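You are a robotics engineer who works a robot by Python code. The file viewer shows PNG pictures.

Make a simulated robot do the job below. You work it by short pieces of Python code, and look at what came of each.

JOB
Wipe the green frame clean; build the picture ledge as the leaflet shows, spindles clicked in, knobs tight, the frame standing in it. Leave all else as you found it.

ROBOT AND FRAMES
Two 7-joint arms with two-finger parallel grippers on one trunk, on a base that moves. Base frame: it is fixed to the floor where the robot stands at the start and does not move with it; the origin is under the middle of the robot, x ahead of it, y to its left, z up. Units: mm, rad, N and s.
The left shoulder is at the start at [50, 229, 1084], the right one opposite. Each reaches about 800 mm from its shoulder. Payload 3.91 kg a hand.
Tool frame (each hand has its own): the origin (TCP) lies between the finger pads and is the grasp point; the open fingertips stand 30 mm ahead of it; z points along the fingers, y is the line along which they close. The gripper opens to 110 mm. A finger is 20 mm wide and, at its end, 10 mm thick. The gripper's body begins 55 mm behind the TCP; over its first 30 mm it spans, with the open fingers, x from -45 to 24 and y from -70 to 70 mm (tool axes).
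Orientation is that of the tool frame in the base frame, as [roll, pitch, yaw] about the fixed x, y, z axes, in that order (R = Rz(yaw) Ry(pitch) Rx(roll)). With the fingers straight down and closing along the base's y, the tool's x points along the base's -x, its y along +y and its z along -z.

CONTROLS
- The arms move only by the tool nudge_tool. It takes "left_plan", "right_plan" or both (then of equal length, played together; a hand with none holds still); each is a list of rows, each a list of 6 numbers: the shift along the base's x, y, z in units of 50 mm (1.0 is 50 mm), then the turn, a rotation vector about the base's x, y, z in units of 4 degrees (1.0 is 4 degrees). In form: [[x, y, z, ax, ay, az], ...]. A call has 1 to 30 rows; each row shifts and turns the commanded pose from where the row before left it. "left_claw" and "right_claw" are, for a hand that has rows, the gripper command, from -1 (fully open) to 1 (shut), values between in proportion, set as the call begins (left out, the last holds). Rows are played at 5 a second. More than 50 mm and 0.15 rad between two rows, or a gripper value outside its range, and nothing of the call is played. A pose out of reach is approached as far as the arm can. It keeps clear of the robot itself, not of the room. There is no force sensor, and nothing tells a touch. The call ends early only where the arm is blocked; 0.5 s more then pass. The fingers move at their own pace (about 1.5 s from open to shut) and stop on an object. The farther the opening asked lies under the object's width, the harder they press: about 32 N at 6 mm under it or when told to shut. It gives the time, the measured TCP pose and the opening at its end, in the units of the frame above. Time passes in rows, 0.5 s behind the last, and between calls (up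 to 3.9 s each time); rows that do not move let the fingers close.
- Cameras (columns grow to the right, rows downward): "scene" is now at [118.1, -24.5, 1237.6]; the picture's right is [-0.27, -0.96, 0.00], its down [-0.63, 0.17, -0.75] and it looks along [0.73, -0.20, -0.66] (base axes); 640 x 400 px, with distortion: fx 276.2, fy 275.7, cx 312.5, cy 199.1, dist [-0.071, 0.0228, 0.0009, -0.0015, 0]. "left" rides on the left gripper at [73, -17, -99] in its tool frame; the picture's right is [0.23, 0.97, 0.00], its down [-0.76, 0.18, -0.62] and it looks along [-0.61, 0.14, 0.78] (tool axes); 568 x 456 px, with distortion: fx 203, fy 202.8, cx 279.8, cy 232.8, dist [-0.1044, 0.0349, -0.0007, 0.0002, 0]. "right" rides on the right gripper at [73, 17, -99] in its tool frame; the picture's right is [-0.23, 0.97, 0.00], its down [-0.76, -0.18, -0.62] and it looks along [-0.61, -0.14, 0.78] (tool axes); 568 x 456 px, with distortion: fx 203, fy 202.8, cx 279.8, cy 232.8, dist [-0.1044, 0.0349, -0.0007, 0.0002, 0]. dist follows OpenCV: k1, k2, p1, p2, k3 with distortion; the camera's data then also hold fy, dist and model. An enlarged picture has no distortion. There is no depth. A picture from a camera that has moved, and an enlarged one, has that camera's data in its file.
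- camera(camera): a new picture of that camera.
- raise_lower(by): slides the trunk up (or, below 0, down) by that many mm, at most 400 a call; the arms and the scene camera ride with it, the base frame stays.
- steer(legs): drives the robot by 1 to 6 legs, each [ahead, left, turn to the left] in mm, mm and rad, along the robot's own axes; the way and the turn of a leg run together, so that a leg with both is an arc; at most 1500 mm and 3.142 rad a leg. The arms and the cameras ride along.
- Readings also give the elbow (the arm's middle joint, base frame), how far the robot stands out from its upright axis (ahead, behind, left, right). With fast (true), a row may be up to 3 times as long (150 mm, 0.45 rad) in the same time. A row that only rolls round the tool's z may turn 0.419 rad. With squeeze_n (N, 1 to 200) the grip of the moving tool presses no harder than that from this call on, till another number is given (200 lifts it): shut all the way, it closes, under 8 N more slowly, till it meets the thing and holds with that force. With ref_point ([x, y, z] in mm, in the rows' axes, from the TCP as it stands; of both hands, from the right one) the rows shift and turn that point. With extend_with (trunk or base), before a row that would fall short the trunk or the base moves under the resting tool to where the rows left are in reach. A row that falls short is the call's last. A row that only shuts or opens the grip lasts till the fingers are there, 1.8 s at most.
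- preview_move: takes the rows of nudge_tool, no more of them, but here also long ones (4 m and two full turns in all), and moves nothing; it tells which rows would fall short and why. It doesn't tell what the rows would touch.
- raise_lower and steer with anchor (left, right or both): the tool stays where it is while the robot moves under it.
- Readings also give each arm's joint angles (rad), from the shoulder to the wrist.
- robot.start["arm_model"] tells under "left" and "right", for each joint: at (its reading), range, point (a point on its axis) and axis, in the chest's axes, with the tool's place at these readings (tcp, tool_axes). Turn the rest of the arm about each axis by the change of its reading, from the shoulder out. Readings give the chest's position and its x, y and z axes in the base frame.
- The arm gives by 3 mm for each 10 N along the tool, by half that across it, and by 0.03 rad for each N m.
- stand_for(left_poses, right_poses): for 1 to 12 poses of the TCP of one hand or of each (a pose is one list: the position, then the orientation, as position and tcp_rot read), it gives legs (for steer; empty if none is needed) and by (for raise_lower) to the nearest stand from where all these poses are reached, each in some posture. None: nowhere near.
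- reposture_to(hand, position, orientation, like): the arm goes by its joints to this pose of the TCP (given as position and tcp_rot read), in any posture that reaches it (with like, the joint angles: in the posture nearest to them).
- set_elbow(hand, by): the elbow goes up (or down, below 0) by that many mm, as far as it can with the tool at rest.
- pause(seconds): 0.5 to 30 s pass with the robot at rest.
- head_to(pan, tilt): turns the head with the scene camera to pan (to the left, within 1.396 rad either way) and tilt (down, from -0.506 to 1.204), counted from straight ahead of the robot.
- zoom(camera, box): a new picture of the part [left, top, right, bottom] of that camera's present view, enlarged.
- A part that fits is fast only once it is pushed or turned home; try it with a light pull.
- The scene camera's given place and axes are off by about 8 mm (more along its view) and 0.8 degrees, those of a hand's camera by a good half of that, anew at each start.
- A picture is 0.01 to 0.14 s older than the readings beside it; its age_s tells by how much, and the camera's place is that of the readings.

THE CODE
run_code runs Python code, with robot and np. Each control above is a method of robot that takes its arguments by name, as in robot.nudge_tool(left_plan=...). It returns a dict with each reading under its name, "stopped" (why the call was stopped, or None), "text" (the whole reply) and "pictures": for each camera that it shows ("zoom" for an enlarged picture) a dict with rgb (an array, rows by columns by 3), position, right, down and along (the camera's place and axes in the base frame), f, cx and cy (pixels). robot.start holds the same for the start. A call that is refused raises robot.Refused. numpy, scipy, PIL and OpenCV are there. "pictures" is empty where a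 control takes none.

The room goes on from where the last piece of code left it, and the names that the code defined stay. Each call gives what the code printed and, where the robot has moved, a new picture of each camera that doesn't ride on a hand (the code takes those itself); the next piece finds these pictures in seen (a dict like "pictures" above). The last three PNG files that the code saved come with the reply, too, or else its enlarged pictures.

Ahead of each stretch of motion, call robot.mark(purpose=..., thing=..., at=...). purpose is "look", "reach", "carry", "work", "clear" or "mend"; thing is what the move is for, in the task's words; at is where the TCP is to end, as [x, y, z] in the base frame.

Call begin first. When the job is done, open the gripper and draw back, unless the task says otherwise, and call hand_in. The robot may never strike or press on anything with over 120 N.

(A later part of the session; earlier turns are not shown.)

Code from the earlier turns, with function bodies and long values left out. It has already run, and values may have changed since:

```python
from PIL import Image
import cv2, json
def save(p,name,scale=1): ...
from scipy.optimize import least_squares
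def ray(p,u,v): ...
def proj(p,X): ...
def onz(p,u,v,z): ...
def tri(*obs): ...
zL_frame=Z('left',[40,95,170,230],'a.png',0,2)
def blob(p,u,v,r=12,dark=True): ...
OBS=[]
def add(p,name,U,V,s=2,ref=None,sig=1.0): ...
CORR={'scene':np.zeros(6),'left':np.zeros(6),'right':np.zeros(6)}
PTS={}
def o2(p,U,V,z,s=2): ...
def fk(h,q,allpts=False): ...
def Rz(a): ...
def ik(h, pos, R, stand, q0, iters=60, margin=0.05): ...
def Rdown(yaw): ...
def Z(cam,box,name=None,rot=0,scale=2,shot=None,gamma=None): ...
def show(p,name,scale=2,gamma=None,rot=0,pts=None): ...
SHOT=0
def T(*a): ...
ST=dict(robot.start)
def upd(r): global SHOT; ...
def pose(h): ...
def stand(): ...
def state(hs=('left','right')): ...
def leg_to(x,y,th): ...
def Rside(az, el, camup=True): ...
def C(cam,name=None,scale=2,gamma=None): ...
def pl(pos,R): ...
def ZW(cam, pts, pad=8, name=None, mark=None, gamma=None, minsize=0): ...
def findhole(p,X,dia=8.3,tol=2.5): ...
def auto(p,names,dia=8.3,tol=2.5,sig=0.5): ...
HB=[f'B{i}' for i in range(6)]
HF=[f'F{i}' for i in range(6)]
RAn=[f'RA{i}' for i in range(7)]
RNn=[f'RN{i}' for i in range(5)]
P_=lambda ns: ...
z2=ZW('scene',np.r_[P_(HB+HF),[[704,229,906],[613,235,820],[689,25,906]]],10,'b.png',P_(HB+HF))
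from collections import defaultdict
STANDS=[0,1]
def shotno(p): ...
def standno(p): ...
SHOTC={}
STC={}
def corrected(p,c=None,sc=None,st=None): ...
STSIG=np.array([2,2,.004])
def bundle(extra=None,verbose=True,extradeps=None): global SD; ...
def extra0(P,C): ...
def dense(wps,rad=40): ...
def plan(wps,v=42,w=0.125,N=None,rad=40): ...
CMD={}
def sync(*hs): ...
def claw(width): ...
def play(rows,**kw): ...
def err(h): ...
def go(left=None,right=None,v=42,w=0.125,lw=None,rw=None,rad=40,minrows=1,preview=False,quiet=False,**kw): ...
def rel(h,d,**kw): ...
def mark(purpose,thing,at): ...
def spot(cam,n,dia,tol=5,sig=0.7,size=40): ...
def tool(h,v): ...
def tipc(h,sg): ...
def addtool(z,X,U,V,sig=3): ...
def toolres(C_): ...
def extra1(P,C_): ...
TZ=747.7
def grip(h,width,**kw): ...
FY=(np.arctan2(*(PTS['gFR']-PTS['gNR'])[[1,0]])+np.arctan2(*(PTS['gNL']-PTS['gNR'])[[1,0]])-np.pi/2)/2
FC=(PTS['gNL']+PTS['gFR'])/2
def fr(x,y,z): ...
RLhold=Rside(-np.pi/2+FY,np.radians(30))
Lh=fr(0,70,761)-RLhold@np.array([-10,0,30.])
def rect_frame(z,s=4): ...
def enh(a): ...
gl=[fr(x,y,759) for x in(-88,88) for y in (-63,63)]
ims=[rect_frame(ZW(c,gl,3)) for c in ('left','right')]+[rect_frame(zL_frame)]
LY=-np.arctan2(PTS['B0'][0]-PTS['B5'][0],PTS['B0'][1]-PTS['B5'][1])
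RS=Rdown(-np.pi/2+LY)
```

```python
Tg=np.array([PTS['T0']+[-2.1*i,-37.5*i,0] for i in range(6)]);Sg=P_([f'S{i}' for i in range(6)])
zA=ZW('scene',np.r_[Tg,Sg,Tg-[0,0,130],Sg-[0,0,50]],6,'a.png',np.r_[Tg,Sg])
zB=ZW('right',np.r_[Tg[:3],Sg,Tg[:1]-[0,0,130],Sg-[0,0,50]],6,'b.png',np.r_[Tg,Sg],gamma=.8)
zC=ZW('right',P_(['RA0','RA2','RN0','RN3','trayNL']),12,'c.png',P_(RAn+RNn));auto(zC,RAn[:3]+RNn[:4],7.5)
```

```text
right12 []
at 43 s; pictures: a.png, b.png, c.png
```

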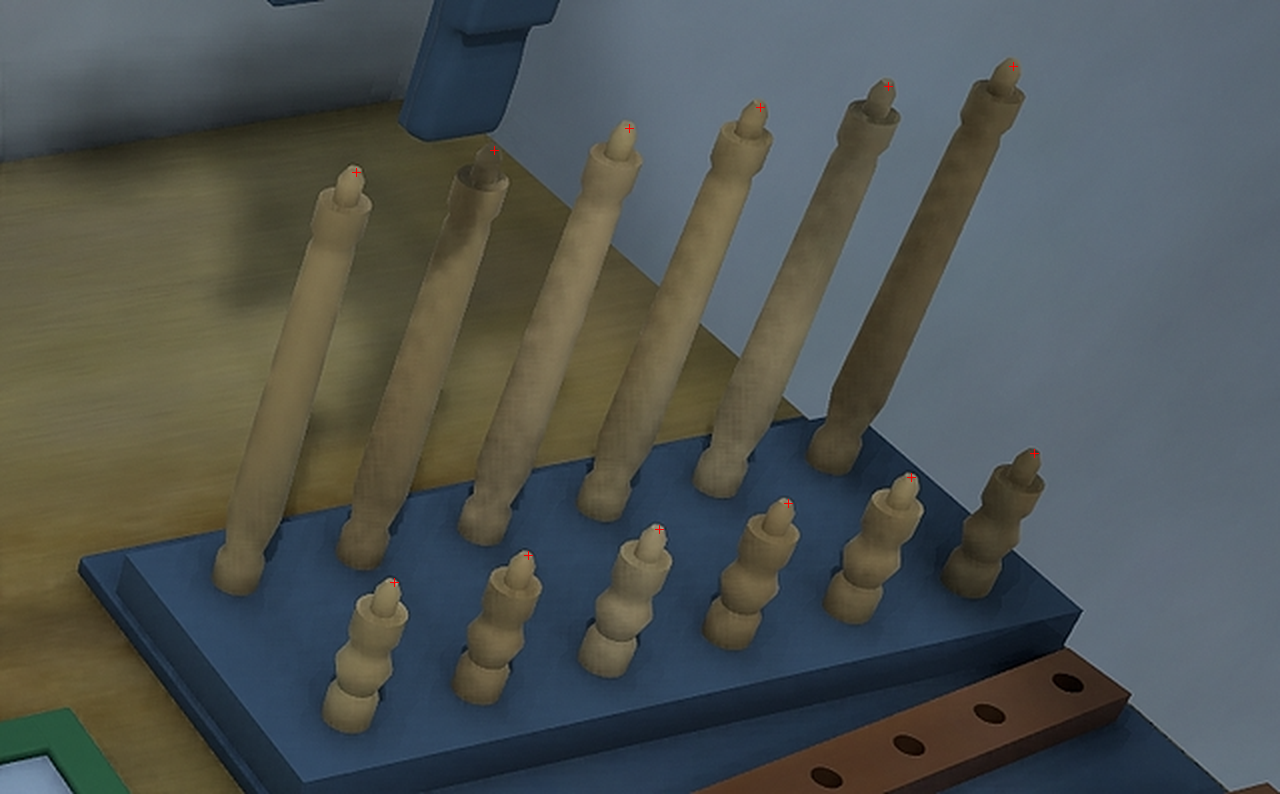

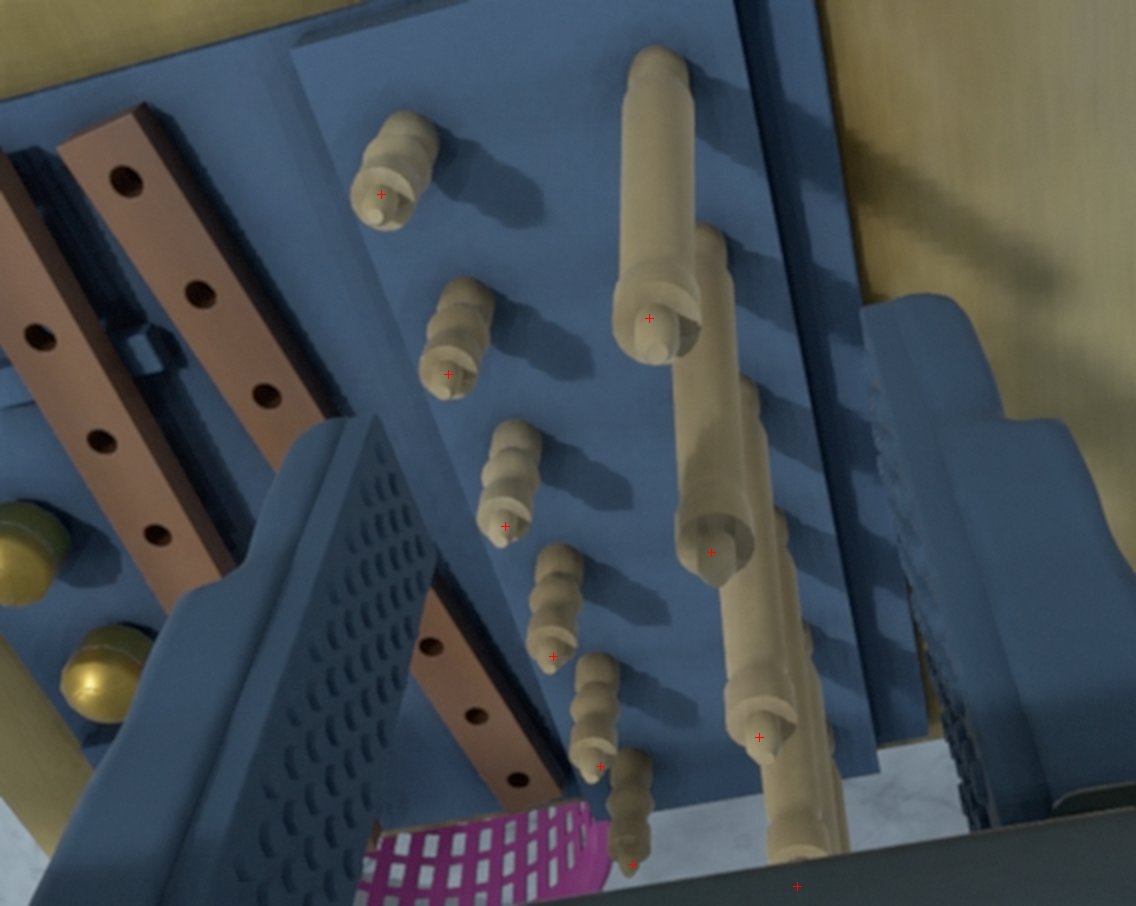

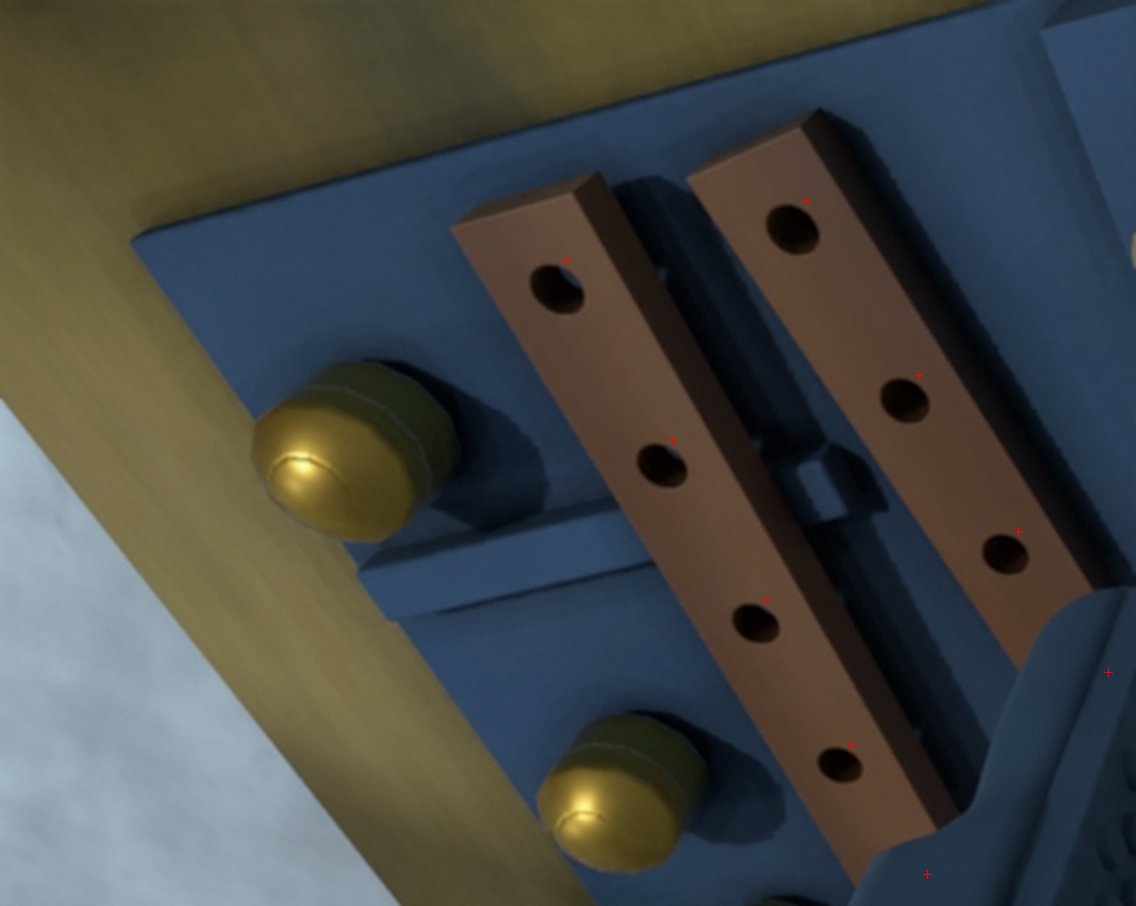

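```python
for i,(U,V) in enumerate([(792,229),(904,401),(1005,554)]): add(zC,f'RA{i}',U,V,ref=20,sig=1.5)
for i,(U,V) in enumerate([(557,289),(661,465),(755,623),(840,765)]): add(zC,f'RN{i}',U,V,ref=20,sig=2.5)
add(zC,'trayNL',131,241,sig=1.5)
for i,(U,V) in zip([5,6,7],[(430,646),(476,716),(518,779)]): add(zB,f'RA{i}',U,V,ref=10)
for i,(U,V) in enumerate([(354,168),(492,147),(627,124),(758,102),(887,81),(1011,60)]): add(zA,f'T{i}',U,V,sig=1.2)
for i,(U,V) in enumerate([(391,580),(525,553),(657,526),(785,501),(910,476),(1032,451)]): add(zA,f'S{i}',U,V,sig=1.2)
for i,(U,V) in zip([7,6,5,4],[(1068,683),(989,714),(908,745),(826,777)]): add(zA,f'RA{i}',U,V,ref=12)
for i,(U,V) in enumerate([(656,354),(719,581),(765,761)]): add(zB,f'T{i}',U,V,sig=1.2)
for i,(U,V) in enumerate([(374,216),(446,393),(503,543),(552,670),(593,780),(630,875)]): add(zB,f'S{i}',U,V,sig=1.2)
s=bundle(extra1);print(toolres(CORR))
for n in ['B0','B5','F0','pinBR','pinFR','T0','T1','T2','T5','S0','S5','RA0','RN0','gNL','wheel','screw1']: print(n,PTS[n],SD[n])
print({k:(v*[1,1,1,1000,1000,1000]).round(1).tolist() for k,v in SHOTC.items()})
```

```text
scene [ 11.27   1.05 -13.35] [-0.03  0.54 -0.56] sd [0.73 0.92 0.76]
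left [-2.8   0.54 -0.65] [ 0.1  -0.61  0.18] sd [0.5  0.6  0.61]
right [2.92 2.18 3.02] [-0.03  0.21  0.05] sd [0.24 0.27 0.46]
rms 0.5364355766216005 stands {0: [-0.3, -0.7, -0.5], 1: [0.0, 0.0, 0.0]}
[-1.05  1.5  -1.21  1.39  0.49  0.72  0.88  1.51]
B0 [694.41 188.83 768.78] [0.81 0.79 0.73]
B5 [684.72  46.69 768.59] [0.69 0.63 0.75]
F0 [605.04 195.31 768.7 ] [0.76 0.84 0.75]
pinBR [681.98  17.75 910.74] [1.63 0.99 1.06]
pinFR [592.58  24.21 827.07] [0.88 0.77 1.07]
T0 [ 695.9  -543.74  897.63] [0.41 0.62 0.76]
T1 [ 693.99 -581.75  897.39] [0.45 0.72 0.78]
T2 [ 691.61 -619.28  897.68] [0.49 0.82 0.79]
T5 [ 687.87 -735.74  895.67] [5.86 7.71 4.31]
S0 [ 641.39 -540.47  813.92] [0.48 0.53 0.75]
S5 [ 630.9  -729.82  813.19] [0.7  0.95 0.96]
RA0 [ 576.44 -531.86  764.24] [0.37 0.36 0.58]
RN0 [ 542.86 -527.95  772.28] [0.38 0.36 0.58]
gNL [ 483.28 -318.51  761.39] [0.4  0.45 0.62]
wheel [ 526.23 -441.63  759.3 ] [0.39 0.57 0.67]
screw1 [512.35 -83.99 748.15] [0.41 0.37 0.65]
{'left0': [-0.3, 0.2, 0.2, -0.7, -0.2, -0.5], 'left1': [-0.1, 0.0, -0.0, -0.3, -0.6, 1.2], 'right0': [-0.0, -0.1, -0.8, 0.1, 0.4, -0.5], 'right1': [-0.0, -0.3, -0.1, 1.5, 0.1, -0.1], 'scene0': [-0.1, -0.0, 0.0, 0.1, -0.4, -0.3], 'scene1': [0.0, -0.0, -0.0, -0.2, 0.2, -0.2], 'left2': [0.3, -0.3, -0.1, 1.2, 0.6, -0.4], 'right2': [-0.0, 0.0, 0.3, -0.7, -0.6, -0.2], 'right12': [0.2, -1.4, -0.2, 0.9, 0.5, 1.0], 'scene12': [0.1, 0.0, 0.0, 0.0, 0.3, 0.5]}
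at 43 s; pictures: none, as the robot has not moved
```

```python
za2=ZW('right',tipc('right',1),6,'a.png',tipc('right',1),gamma=.6);zb2=ZW('right',tipc('right',-1),6,'b.png',tipc('right',-1),gamma=.6)
w2=ST['right_width']/2+.4;tc2=[tool('right',[sx*10,sy*w2,30]) for sy in (1,-1) for sx in (1,-1)]
mark('reach','tall spindle 1',[695,-540,960])
r=upd(robot.steer(legs=[leg_to(235,-50,0.47)],anchor='right'));STANDS.append(SHOT);sync();state()
```

```text
left [516.6, 205.2, 888.3] [3.136, -0.96, -0.407] w 70.0 q [2.107, 0.909, -2.564, 2.487, -0.026, -0.501, -1.44] el [229.1, 467.9, 1170.1]
right [694.9, -540.7, 960.9] [3.14, 0.004, 1.511] w 51.8 q [1.45, 2.058, -1.3, 1.655, -1.503, 1.728, -1.431] el [400.8, -542.5, 1101.4]
t 48.6 chest [234.5, -51.4, 1080.8] [235.7, -48.7, 0.469]
at 49 s; pictures: scene, a.png, b.png
```

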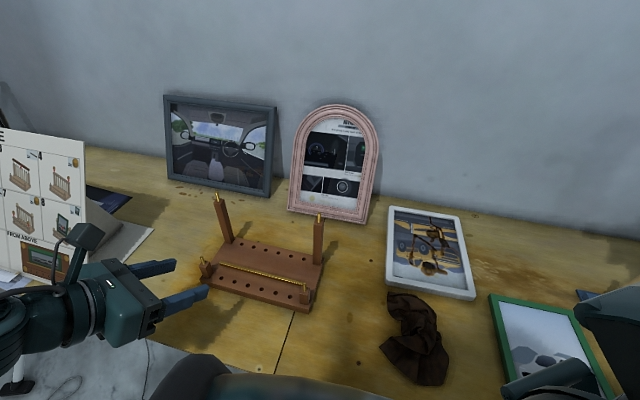

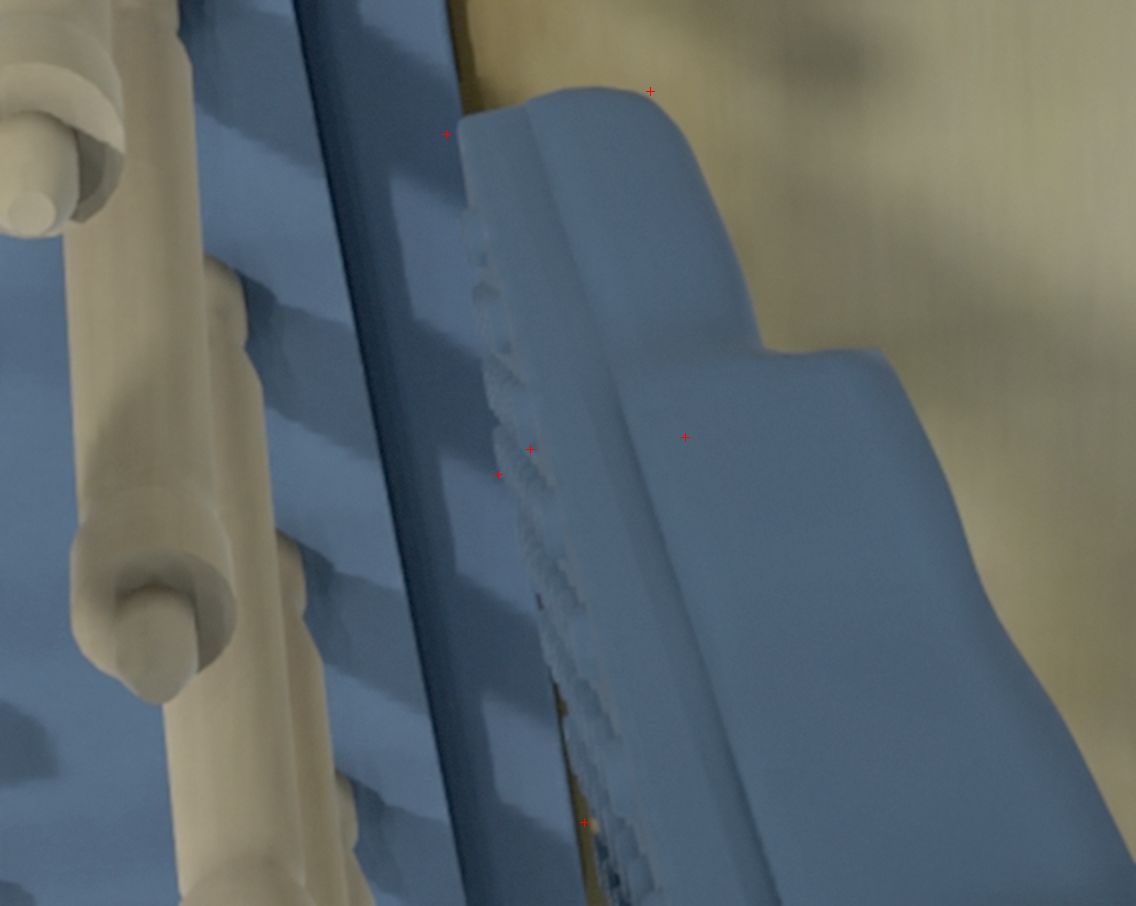

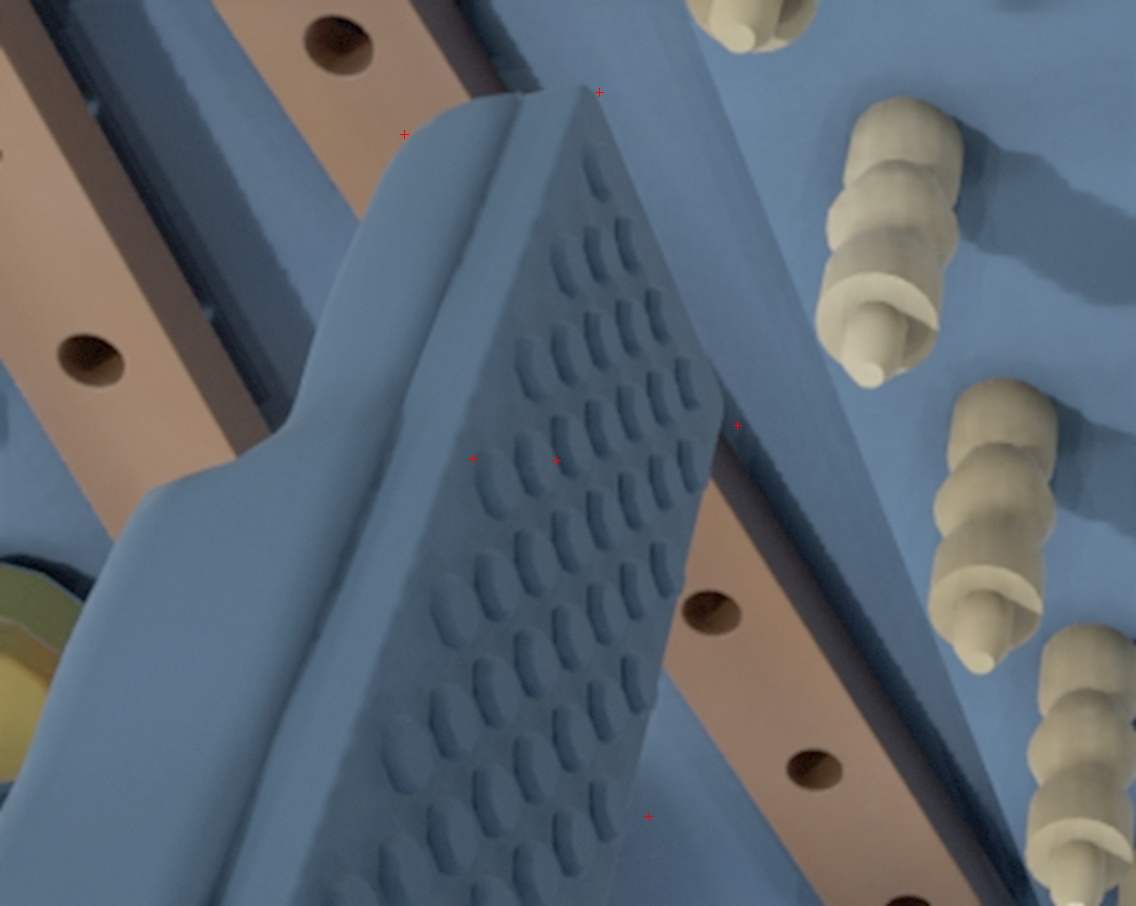

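```python
addtool(za2,tc2[0],458,117);addtool(zb2,tc2[2],587,84);addtool(zb2,tc2[3],727,408)
Z('scene',[0,140,90,245],'a.png')
posts=P_(['pinBL','pinBR','pinFL','pinFR'])
zD=ZW('scene',np.r_[P_(HB+HF),posts],8,'b.png',np.r_[P_(HB+HF),posts]);auto(zD,HB+HF,tol=4)
zE=ZW('left',np.r_[P_(HB+HF),posts[2:]],8,'c.png',np.r_[P_(HB+HF),posts]);auto(zE,HB+HF,tol=4)
```

```text
scene13 ['B0', 'B1', 'B2', 'B3', 'B4', 'B5', 'F0', 'F1', 'F2', 'F3', 'F4', 'F5']
left13 ['B0', 'B1', 'B2', 'B3', 'B4', 'B5', 'F0', 'F1', 'F2', 'F3', 'F4', 'F5']
at 49 s; pictures: a.png, b.png, c.png
```

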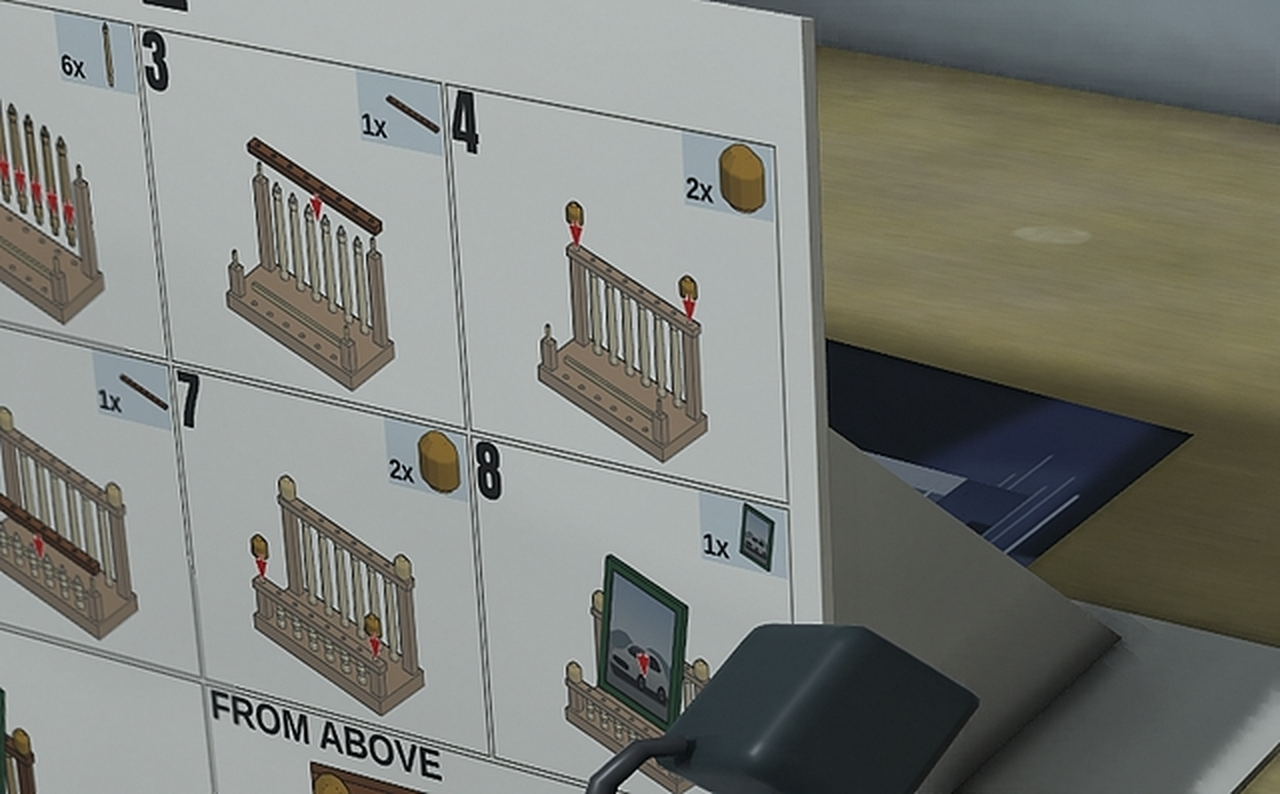

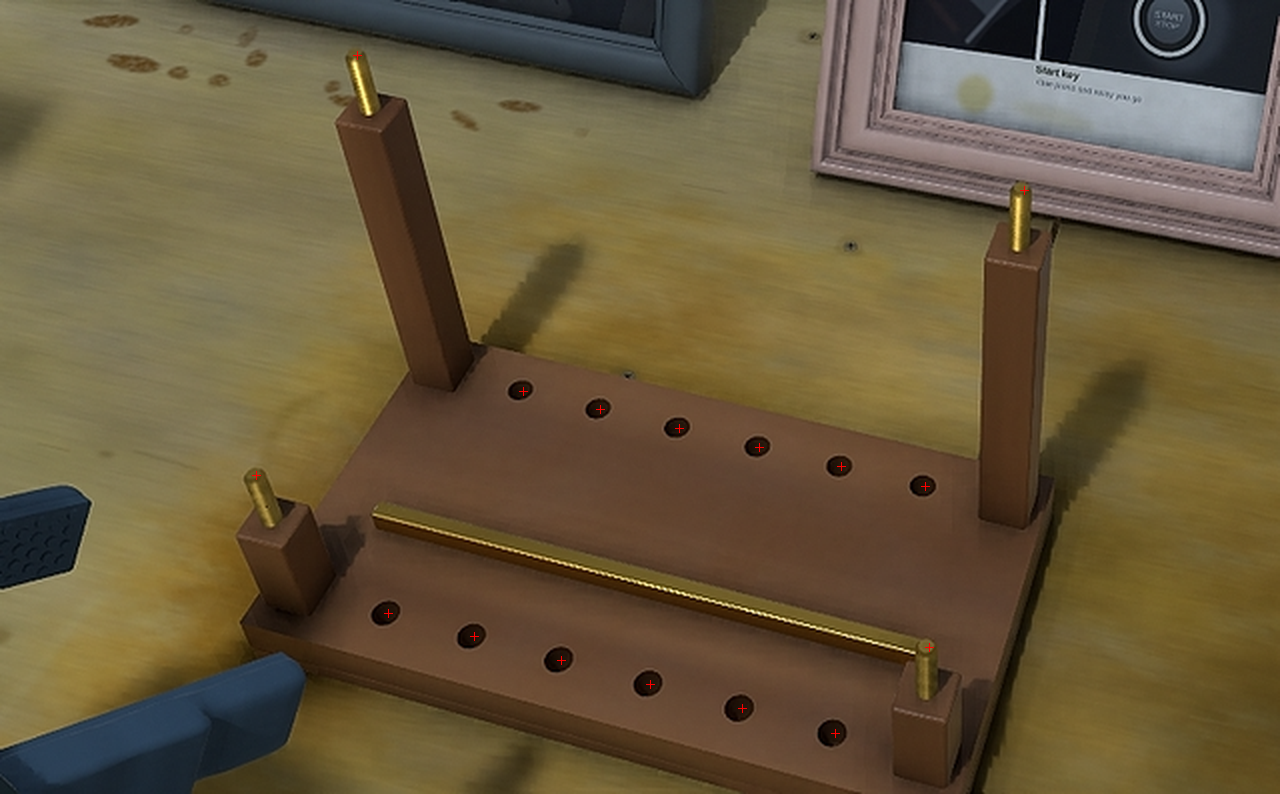

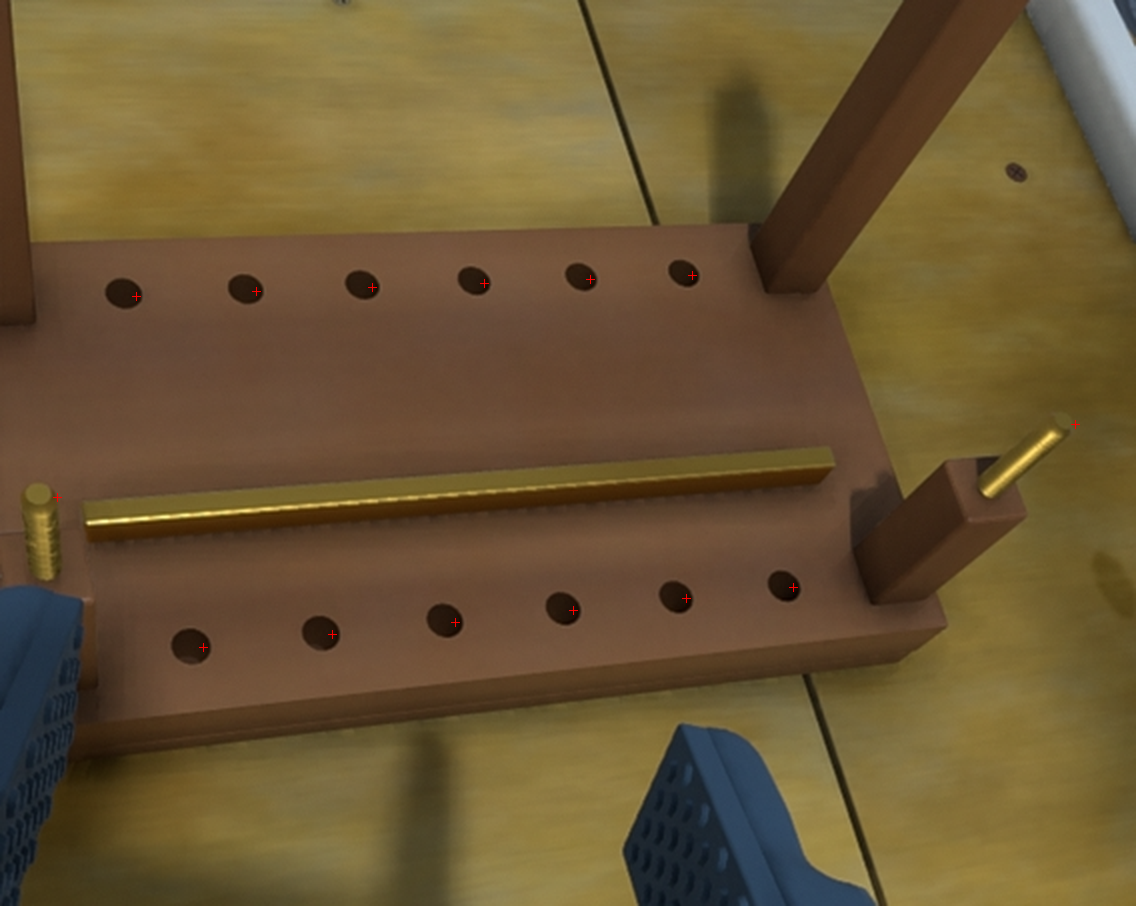

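```python
for n,(U,V) in {'pinBL':(355,56),'pinBR':(1021,188),'pinFL':(254,475),'pinFR':(925,648),'screw2':(850,245),'barLF':(372,514),'barLB':(382,502),'pFRa':(895,707),'pFRb':(947,719),'pFRd':(908,661),'pBRa':(986,257),'pBRb':(1040,268),'pFLb':(280,549)}.items(): add(zD,n,U,V,sig=1.2)
for n,(U,V) in {'pinFL':(39,495),'pinFR':(1062,422),'barLF':(84,525),'barLB':(83,502),'barRF':(835,463),'barRB':(828,447),'pFRa':(968,521),'pFRb':(1026,516),'pFRd':(947,461),'pFLb':(93,598),'bdFR':(947,626)}.items(): add(zE,n,U,V,sig=1.2)
for n,(U,V) in {'barRF':(186,176),'barRB':(178,197),'barLF':(766,306),'barLB':(757,325)}.items(): pass
for n,(U,V) in {'pBRa':(1007,144),'pBRb':(1056,134),'pFLb':(324,723),'bdFR':(1180,622)}.items(): add(z2,n,U,V,sig=1.5)
import inspect
src=None
_old=bundle
import types
code_src='''
'''
PS=np.r_[.8,.8,.8,.0015,.0015,.0015]
def bundle(extra=None,verbose=True):
    by=defaultdict(list)
    for o in OBS: by[o[1]].append(o)
    names=[n for n in by if len({o[0]['shot'] for o in by[n]})>1]
    X0=np.array([tri(*[(corrected(o[0]),o[2],o[3]) for o in by[n]])[0] for n in names])
    idx={n:i for i,n in enumerate(names)}
    groups=defaultdict(list)
    for o in OBS:
        if o[1] in idx: groups[id(o[0])].append(o)
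    G=[(g[0][0],np.array([idx[o[1]] for o in g]),np.array([[o[2],o[3]] for o in g]),np.array([o[4] for o in g]),g) for g in groups.values()]
    cams=['scene','left','right'];shots=sorted({g[0]['shot'] for g in G});ns=len(STANDS)-1
    pri={'scene':np.r_[5,5,8,[np.radians(.5)]*3],'left':np.r_[3,3,4.5,[np.radians(.3)]*3],'right':np.r_[3,3,4.5,[np.radians(.3)]*3]}
    ps=PS
    n1=18;n2=n1+6*len(shots);n3=n2+3*ns;si={s:i for i,s in enumerate(shots)}
    def unpack(x):
        Cc={c:x[6*i:6*i+6]*pri[c] for i,c in enumerate(cams)}
        Sh={s:x[n1+6*i:n1+6*i+6]*ps for s,i in si.items()}
        St={i:x[n2+3*i:n2+3*i+3]*STSIG for i in range(ns)};St[ns]=np.zeros(3)
        return Cc,Sh,St,x[n3:].reshape(-1,3)
    def gres(g,Cc,Sh,St,X):
        p,ii,uv,sg,_=g
        return ((proj(corrected(p,Cc[p['cam']],Sh[p['shot']],St[standno(p)]),X[ii])-uv)/sg[:,None]).ravel()
    def ex(X,Cc): return extra({n:X[i] for n,i in idx.items()},Cc) if extra else np.zeros(0)
    def res(x):
        Cc,Sh,St,X=unpack(x)
        return np.concatenate([x[:n3]]+[gres(g,Cc,Sh,St,X) for g in G]+[ex(X,Cc)])
    def jac(x):
        Cc,Sh,St,X=unpack(x);rows=[np.eye(n3,len(x))];h=1e-4
        for g in G:
            p=g[0];r0=gres(g,Cc,Sh,St,X);J=np.zeros((len(r0),len(x)));ci=cams.index(p['cam']);k=standno(p)
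            for j in range(6):
                d=np.zeros(6);d[j]=h*pri[p['cam']][j]
                col=(gres(g,{p['cam']:Cc[p['cam']]+d},Sh,St,X)-r0)/h
                J[:,6*ci+j]=col;J[:,n1+6*si[p['shot']]+j]=col*ps[j]/pri[p['cam']][j]
            if k<ns:
                for j in range(3):
                    d=np.zeros(3);d[j]=h*STSIG[j];J[:,n2+3*k+j]=(gres(g,Cc,Sh,{k:St[k]+d},X)-r0)/h
            for j in range(3):
                d=np.zeros(3);d[j]=h;col=(gres(g,Cc,Sh,St,X+d)-r0)/h
                J[np.arange(len(r0)),n3+3*np.repeat(g[1],2)+j]=col
            rows.append(J)
        e0=ex(X,Cc)
        if len(e0):
            J=np.zeros((len(e0),len(x)))
            for j in list(range(18))+list(range(n3,len(x))):
                y=x.copy();y[j]+=h
                J[:,j]=(ex(y[n3:].reshape(-1,3),{c:y[6*i:6*i+6]*pri[c] for i,c in enumerate(cams)})-e0)/h
            rows.append(J)
        return np.vstack(rows)
    x0=np.r_[np.concatenate([CORR[c]/pri[c] for c in cams]),np.concatenate([SHOTC.get(s,np.zeros(6))/ps for s in shots]),np.concatenate([STC.get(i,np.zeros(3))/STSIG for i in range(ns)]),X0.ravel()]
    s=least_squares(res,x0,jac=jac,loss='soft_l1',f_scale=2,max_nfev=25)
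    Cc,Sh,St,X=unpack(s.x);CORR.update(Cc);SHOTC.update(Sh);STC.update(St)
    PTS.update({n:X[i] for n,i in idx.items()})
    sd=np.sqrt(np.diag(np.linalg.pinv(s.jac.T@s.jac)))
    global SD
    SD={n:sd[n3+3*i:n3+3*i+3] for n,i in idx.items()}
    if verbose:
        for i,c in enumerate(cams): print(c,CORR[c][:3],np.degrees(CORR[c][3:]),'sd',(sd[6*i:6*i+3]*pri[c][:3]))
        print('rms',np.sqrt(np.mean(s.fun**2)),'stands',{k:(v*[1,1,1000]).round(1).tolist() for k,v in St.items()})
        for g in G:
            e=gres(g,Cc,Sh,St,X).reshape(-1,2)
            for o,ee in zip(g[4],e):
                if np.linalg.norm(ee)>3: print('  out',g[0]['shot'],o[1],ee*o[4])
    return s
zF=ZW('right',P_(['RA0','RA2','RN0','RN3']),8);auto(zF,RAn[:3]+RNn[:4],7.5)
s=bundle(extra1);print(toolres(CORR))
def ledgefit():
    global LO,LY,PITCH,ROWD
    H=P_(HB+HF);LO=H.mean(0);d=(PTS['B0']+PTS['F0']-PTS['B5']-PTS['F5'])/2;LY=-np.arctan2(d[0],d[1])
    loc=(H-LO)@Rz(LY);PITCH=np.polyfit(np.r_[range(6),range(6)],-loc[:,1],1)[0];ROWD=loc[:6,0].mean()-loc[6:,0].mean()
    print('ledge',LO,np.degrees(LY),PITCH,ROWD)
ledgefit()
for n in ['B0','F5','pinBL','pinBR','pinFL','pinFR','barLF','barLB','pFRa','pFRb','pFRd','pFLb','pBRa','pBRb','bdFR','screw2']: print(n,(PTS[n]-LO)@Rz(LY))
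print({k:(v*[1,1,1,1000,1000,1000]).round(1).tolist() for k,v in SHOTC.items()})
zG=ZW('right',[PTS['T0'],PTS['T0']-[0,0,132],PTS['T1']],10,'a.png',np.r_[P_(['T0','T1','T2']),[PTS['T0']-[0,0,132]]],gamma=.8)
print(P_(['T0','T1','T2']))
```

```text
right13 ['RA0', 'RA1', 'RA2', 'RN0', 'RN1', 'RN2', 'RN3']
scene [ 10.27   1.26 -13.6 ] [-0.03  0.63 -0.49] sd [0.91 1.02 0.94]
left [-2.41  0.95 -0.17] [ 0.1  -0.65  0.25] sd [0.65 0.7  0.83]
right [3.18 1.67 3.41] [-0.11  0.14  0.14] sd [0.25 0.29 0.42]
rms 0.44163265233750476 stands {0: [-1.4, 0.1, -0.8], 1: [-0.8, 0.1, -0.2], 2: [0.0, 0.0, 0.0]}
[-1.03  1.87 -1.08  1.87 -0.41  1.91  0.25  2.66  0.29 -2.13  0.88 -2.98  0.83 -1.1 ]
ledge [645.35 121.98 767.62] -4.104812758807729 28.612478061921895 90.05305233072127
B0 [44.99 71.47  0.05]
F5 [-45.05 -71.54  -0.04]
pinBL [ 44.15  99.23 142.62]
pinBR [  44.56 -100.44  142.46]
pinFL [-45.18  99.95  58.28]
pinFR [ -45.33 -100.14   58.19]
barLF [-18.15  89.88   6.6 ]
barLB [-12.91  89.27   6.69]
pFRa [-52.02 -93.28  35.31]
pFRb [ -52.04 -107.84   35.6 ]
pFRd [-37.9  -92.69  36.06]
pFLb [-52.26  92.72  35.62]
pBRa [ 40.57 -91.96 117.15]
pBRb [  34.78 -108.47  123.29]
bdFR [ -59.15 -113.55   -1.9 ]
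screw2 [159.33  -8.06 -20.25]
{'left0': [-0.5, 0.7, 0.1, 0.1, -0.1, -0.2], 'left1': [-0.1, -0.1, -0.2, -0.5, -0.8, 1.5], 'right0': [-0.1, -0.5, -1.5, 0.5, 0.1, -0.6], 'right1': [-0.3, -1.2, -0.6, 1.1, -0.2, -0.4], 'scene0': [-0.3, -0.1, 0.0, 0.1, -0.4, -0.5], 'scene1': [-0.0, -0.1, -0.3, -0.4, 0.1, -0.4], 'left2': [-0.0, -0.5, -0.3, 0.5, -0.6, -0.9], 'right2': [0.1, 0.0, 0.6, -0.8, -0.0, -0.3], 'right12': [0.7, -1.3, -0.4, 0.2, 0.9, 1.1], 'scene12': [0.3, 0.1, 0.1, 0.2, 0.1, 0.6], 'left13': [0.5, 0.0, 0.4, 0.0, 0.8, 0.0], 'right13': [0.2, -0.9, -0.4, 0.9, -0.1, 0.6], 'scene13': [0.2, 0.1, 0.1, 0.1, 0.5, 0.1]}
[[ 695.5  -544.48  896.72]
 [ 693.52 -582.74  896.43]
 [ 691.08 -620.49  896.7 ]]
at 49 s; pictures: a.png
```

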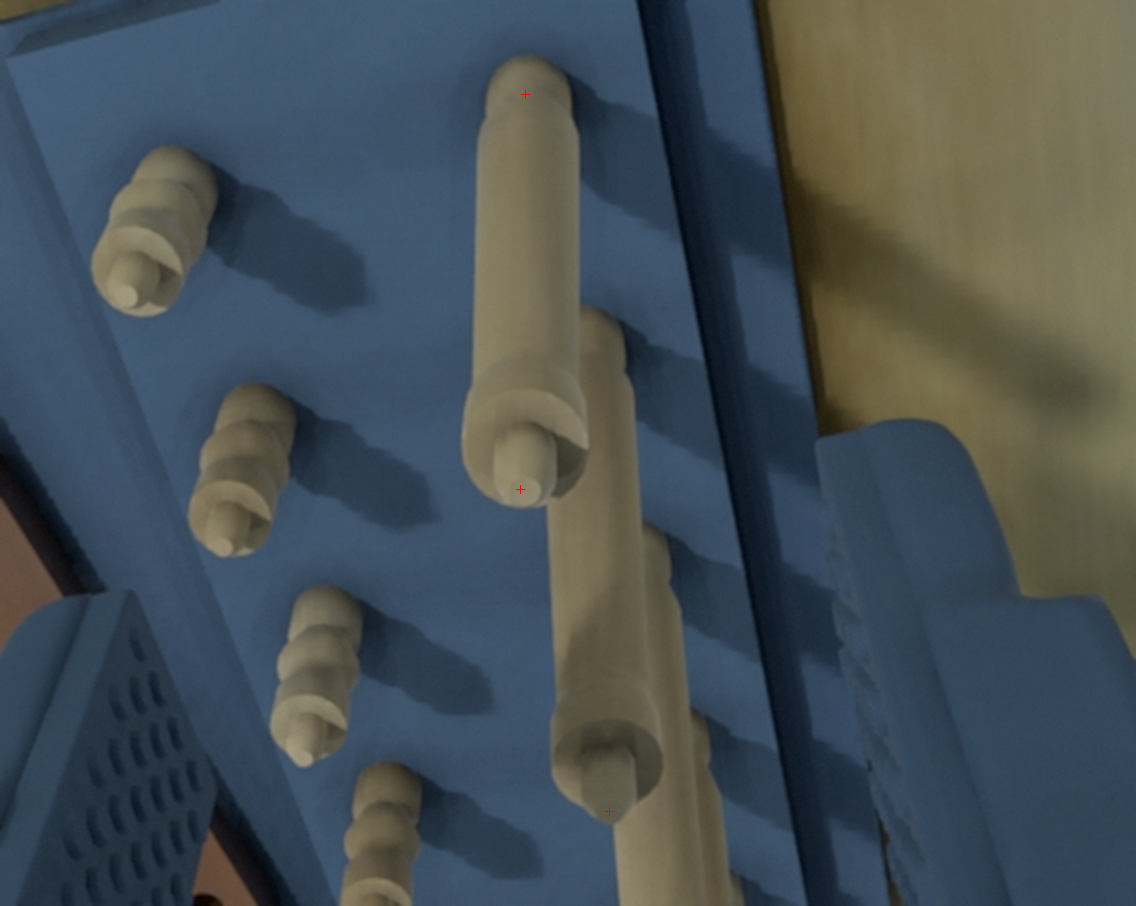

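```python
def cur(p): return corrected(p,None,np.zeros(6),np.zeros(3))
def at(p,U,V,z): return onz(cur(p),(U+.5)/2-.5,(V+.5)/2-.5,z)
def lg(x,y,z): return LO+Rz(LY)@np.array([x,y,z],float)
RS=Rdown(-np.pi/2+LY)
t0=at(zG,524,492,896.7);print(t0)
RLp=Rside(LY,np.radians(35));Lp=lg(6,0,0)-RLp@np.array([-10,0,30.]);print(Lp)
mark('reach','tall spindle 1',[t0[0],t0[1],875])
go(right=[([t0[0],t0[1],935],RS,10),([t0[0],t0[1],875],RS)],left=[(Lp+[-60,10,75],RLp,30),(Lp+[-5,0,22],RLp,8),(Lp+[0,0,6],RLp)],rw=34,v=25)
state()
ZW('right',[t0,t0-[0,0,132],tool('right',[0,-20,30])[0],tool('right',[0,20,30])[0]],15,'a.png',[t0,t0-[0,0,132]],gamma=.8)
C('left','b.png');
```

```text
[ 695.2  -545.96  896.7 ]
[632.54 122.9  793.02]
left N 10 [633.2, 123.4, 800.5] err [ 0.66  0.5   1.48 -1.35  2.03 -1.48] w 70.0
right N 10 [694.9, -544.7, 874.7] err [-0.3   1.26 -0.3  -1.95  0.73  2.85] w 33.6
left [633.2, 123.4, 800.5] [3.139, -0.958, -0.071] w 70.0 q [1.524, 0.34, -2.131, 2.063, 0.134, -1.077, -1.307] el [400.6, 386.3, 1051.4]
right [694.9, -544.7, 874.7] [-3.141, 0.002, 1.502] w 33.6 q [1.433, 2.065, -1.553, 1.662, -1.518, 1.461, -1.44] el [396.0, -541.7, 1097.1]
t 51.5 chest [235.5, -52.3, 1078.9] [235.7, -48.7, 0.469]
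at 52 s; pictures: scene, a.png, b.png
```

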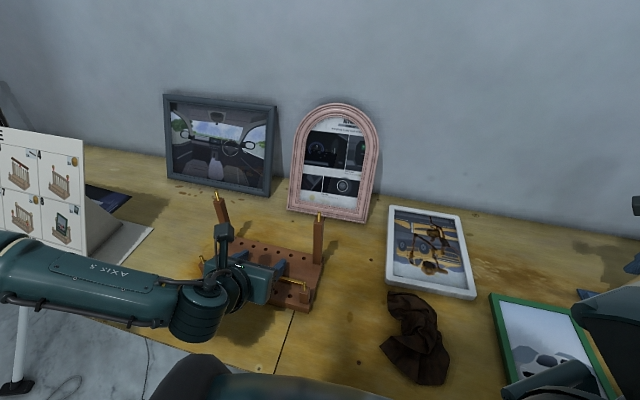

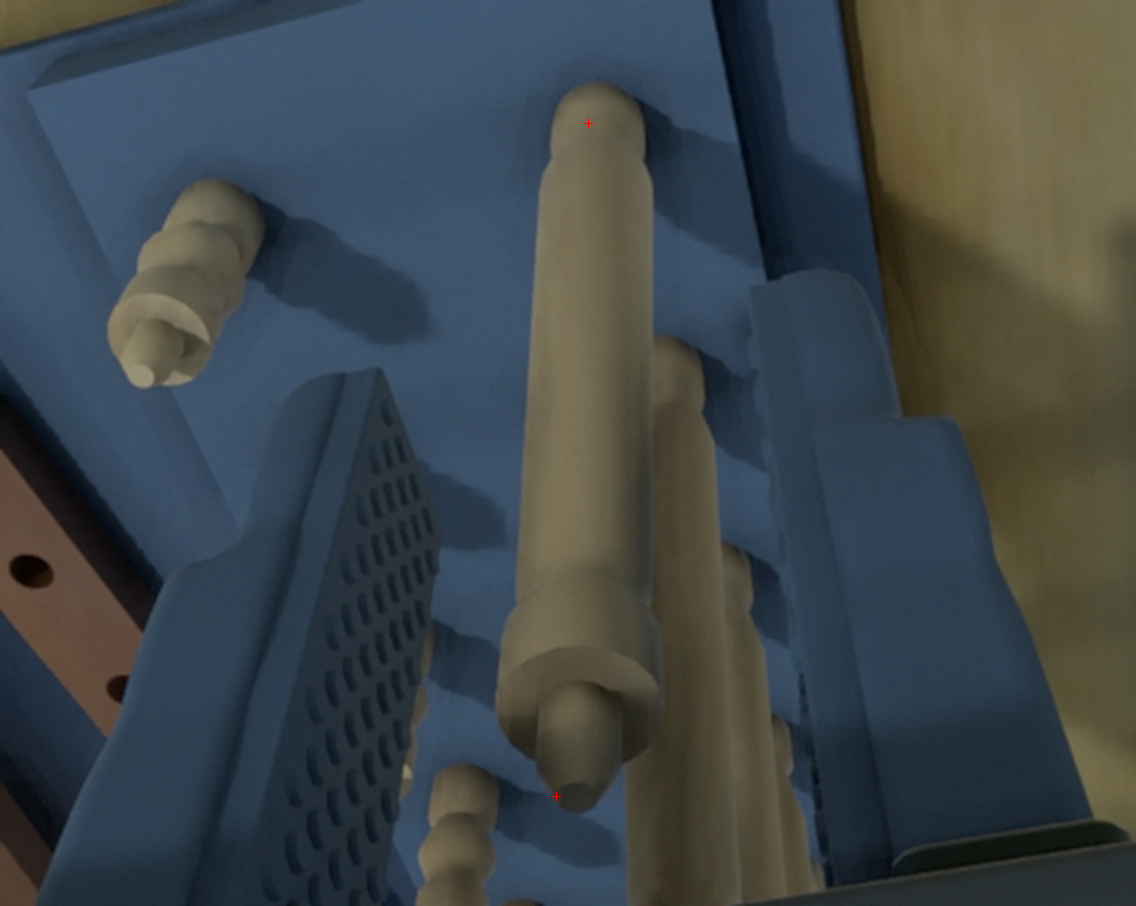

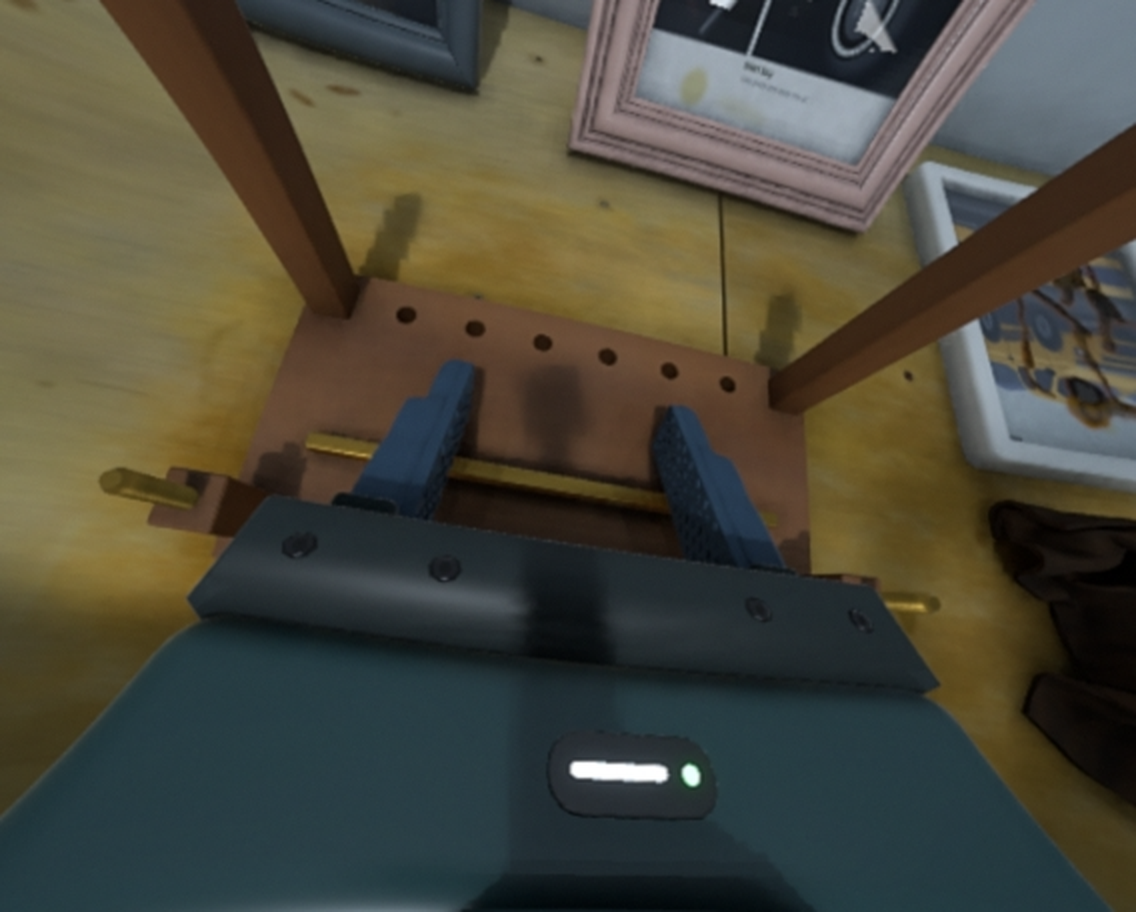

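```python
r=play({'right':np.zeros((3,6)),'left':np.array([[0,0,-.06,0,0,0]]*3)},right_claw=1.0)
print(ST['right_width'],err('right'),ST['left_position'],err('left'))
def HB_(i): return lg(45,(2.5-i)*PITCH,0)
def HF_(i): return lg(-45,(2.5-i)*PITCH,0)
def carry_tall(i,zh=897):
    p=CMD['right'][0];y=(2.5-i)*PITCH;H=HB_(i)
    mark('carry','tall spindle',[H[0],H[1],zh])
    return go(right=[([p[0],p[1],p[2]+48],None,20),(lg(90,-190,925-LO[2]),RS,60),(lg(90,y,915-LO[2]),RS,22),([H[0],H[1],zh+10],RS,8),([H[0],H[1],zh],RS)],v=44)
carry_tall(5)
state()
def tipw(L): return tool('right',[0,0,L])[0]
H=HB_(5)
zr=ZW('right',[H,tipw(119),tipw(100)],14,'a.png',[H,tipw(119)],gamma=.8,minsize=50)
zl=ZW('left',[H,tipw(119),tipw(90)],20,'b.png',[H,tipw(119)],gamma=.8,minsize=60)
```

```text
11.2 [-0.5   1.16 -0.2  -2.04 -0.45  2.85] [634.0, 122.2, 794.7] [ 1.46 -0.7   4.68 -0.99 -9.02 -1.84]
right N 18 [684.2, 48.1, 899.0] err [-0.91  0.69  2.    3.03  0.38  0.85] w 11.2
left [633.7, 122.2, 794.7] [3.141, -0.969, -0.073] w 70.0 q [1.503, 0.337, -2.136, 2.047, 0.101, -1.079, -1.3] el [401.5, 386.5, 1048.0]
right [684.2, 48.1, 899.0] [-3.141, -0.003, 1.5] w 11.2 q [1.464, 0.585, -1.407, 1.787, -1.635, 1.691, 0.159] el [692.7, -248.5, 1051.0]
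t 56.5 chest [235.1, -52.5, 1079.4] [235.7, -48.7, 0.469]
at 56 s; pictures: scene, a.png, b.png
```

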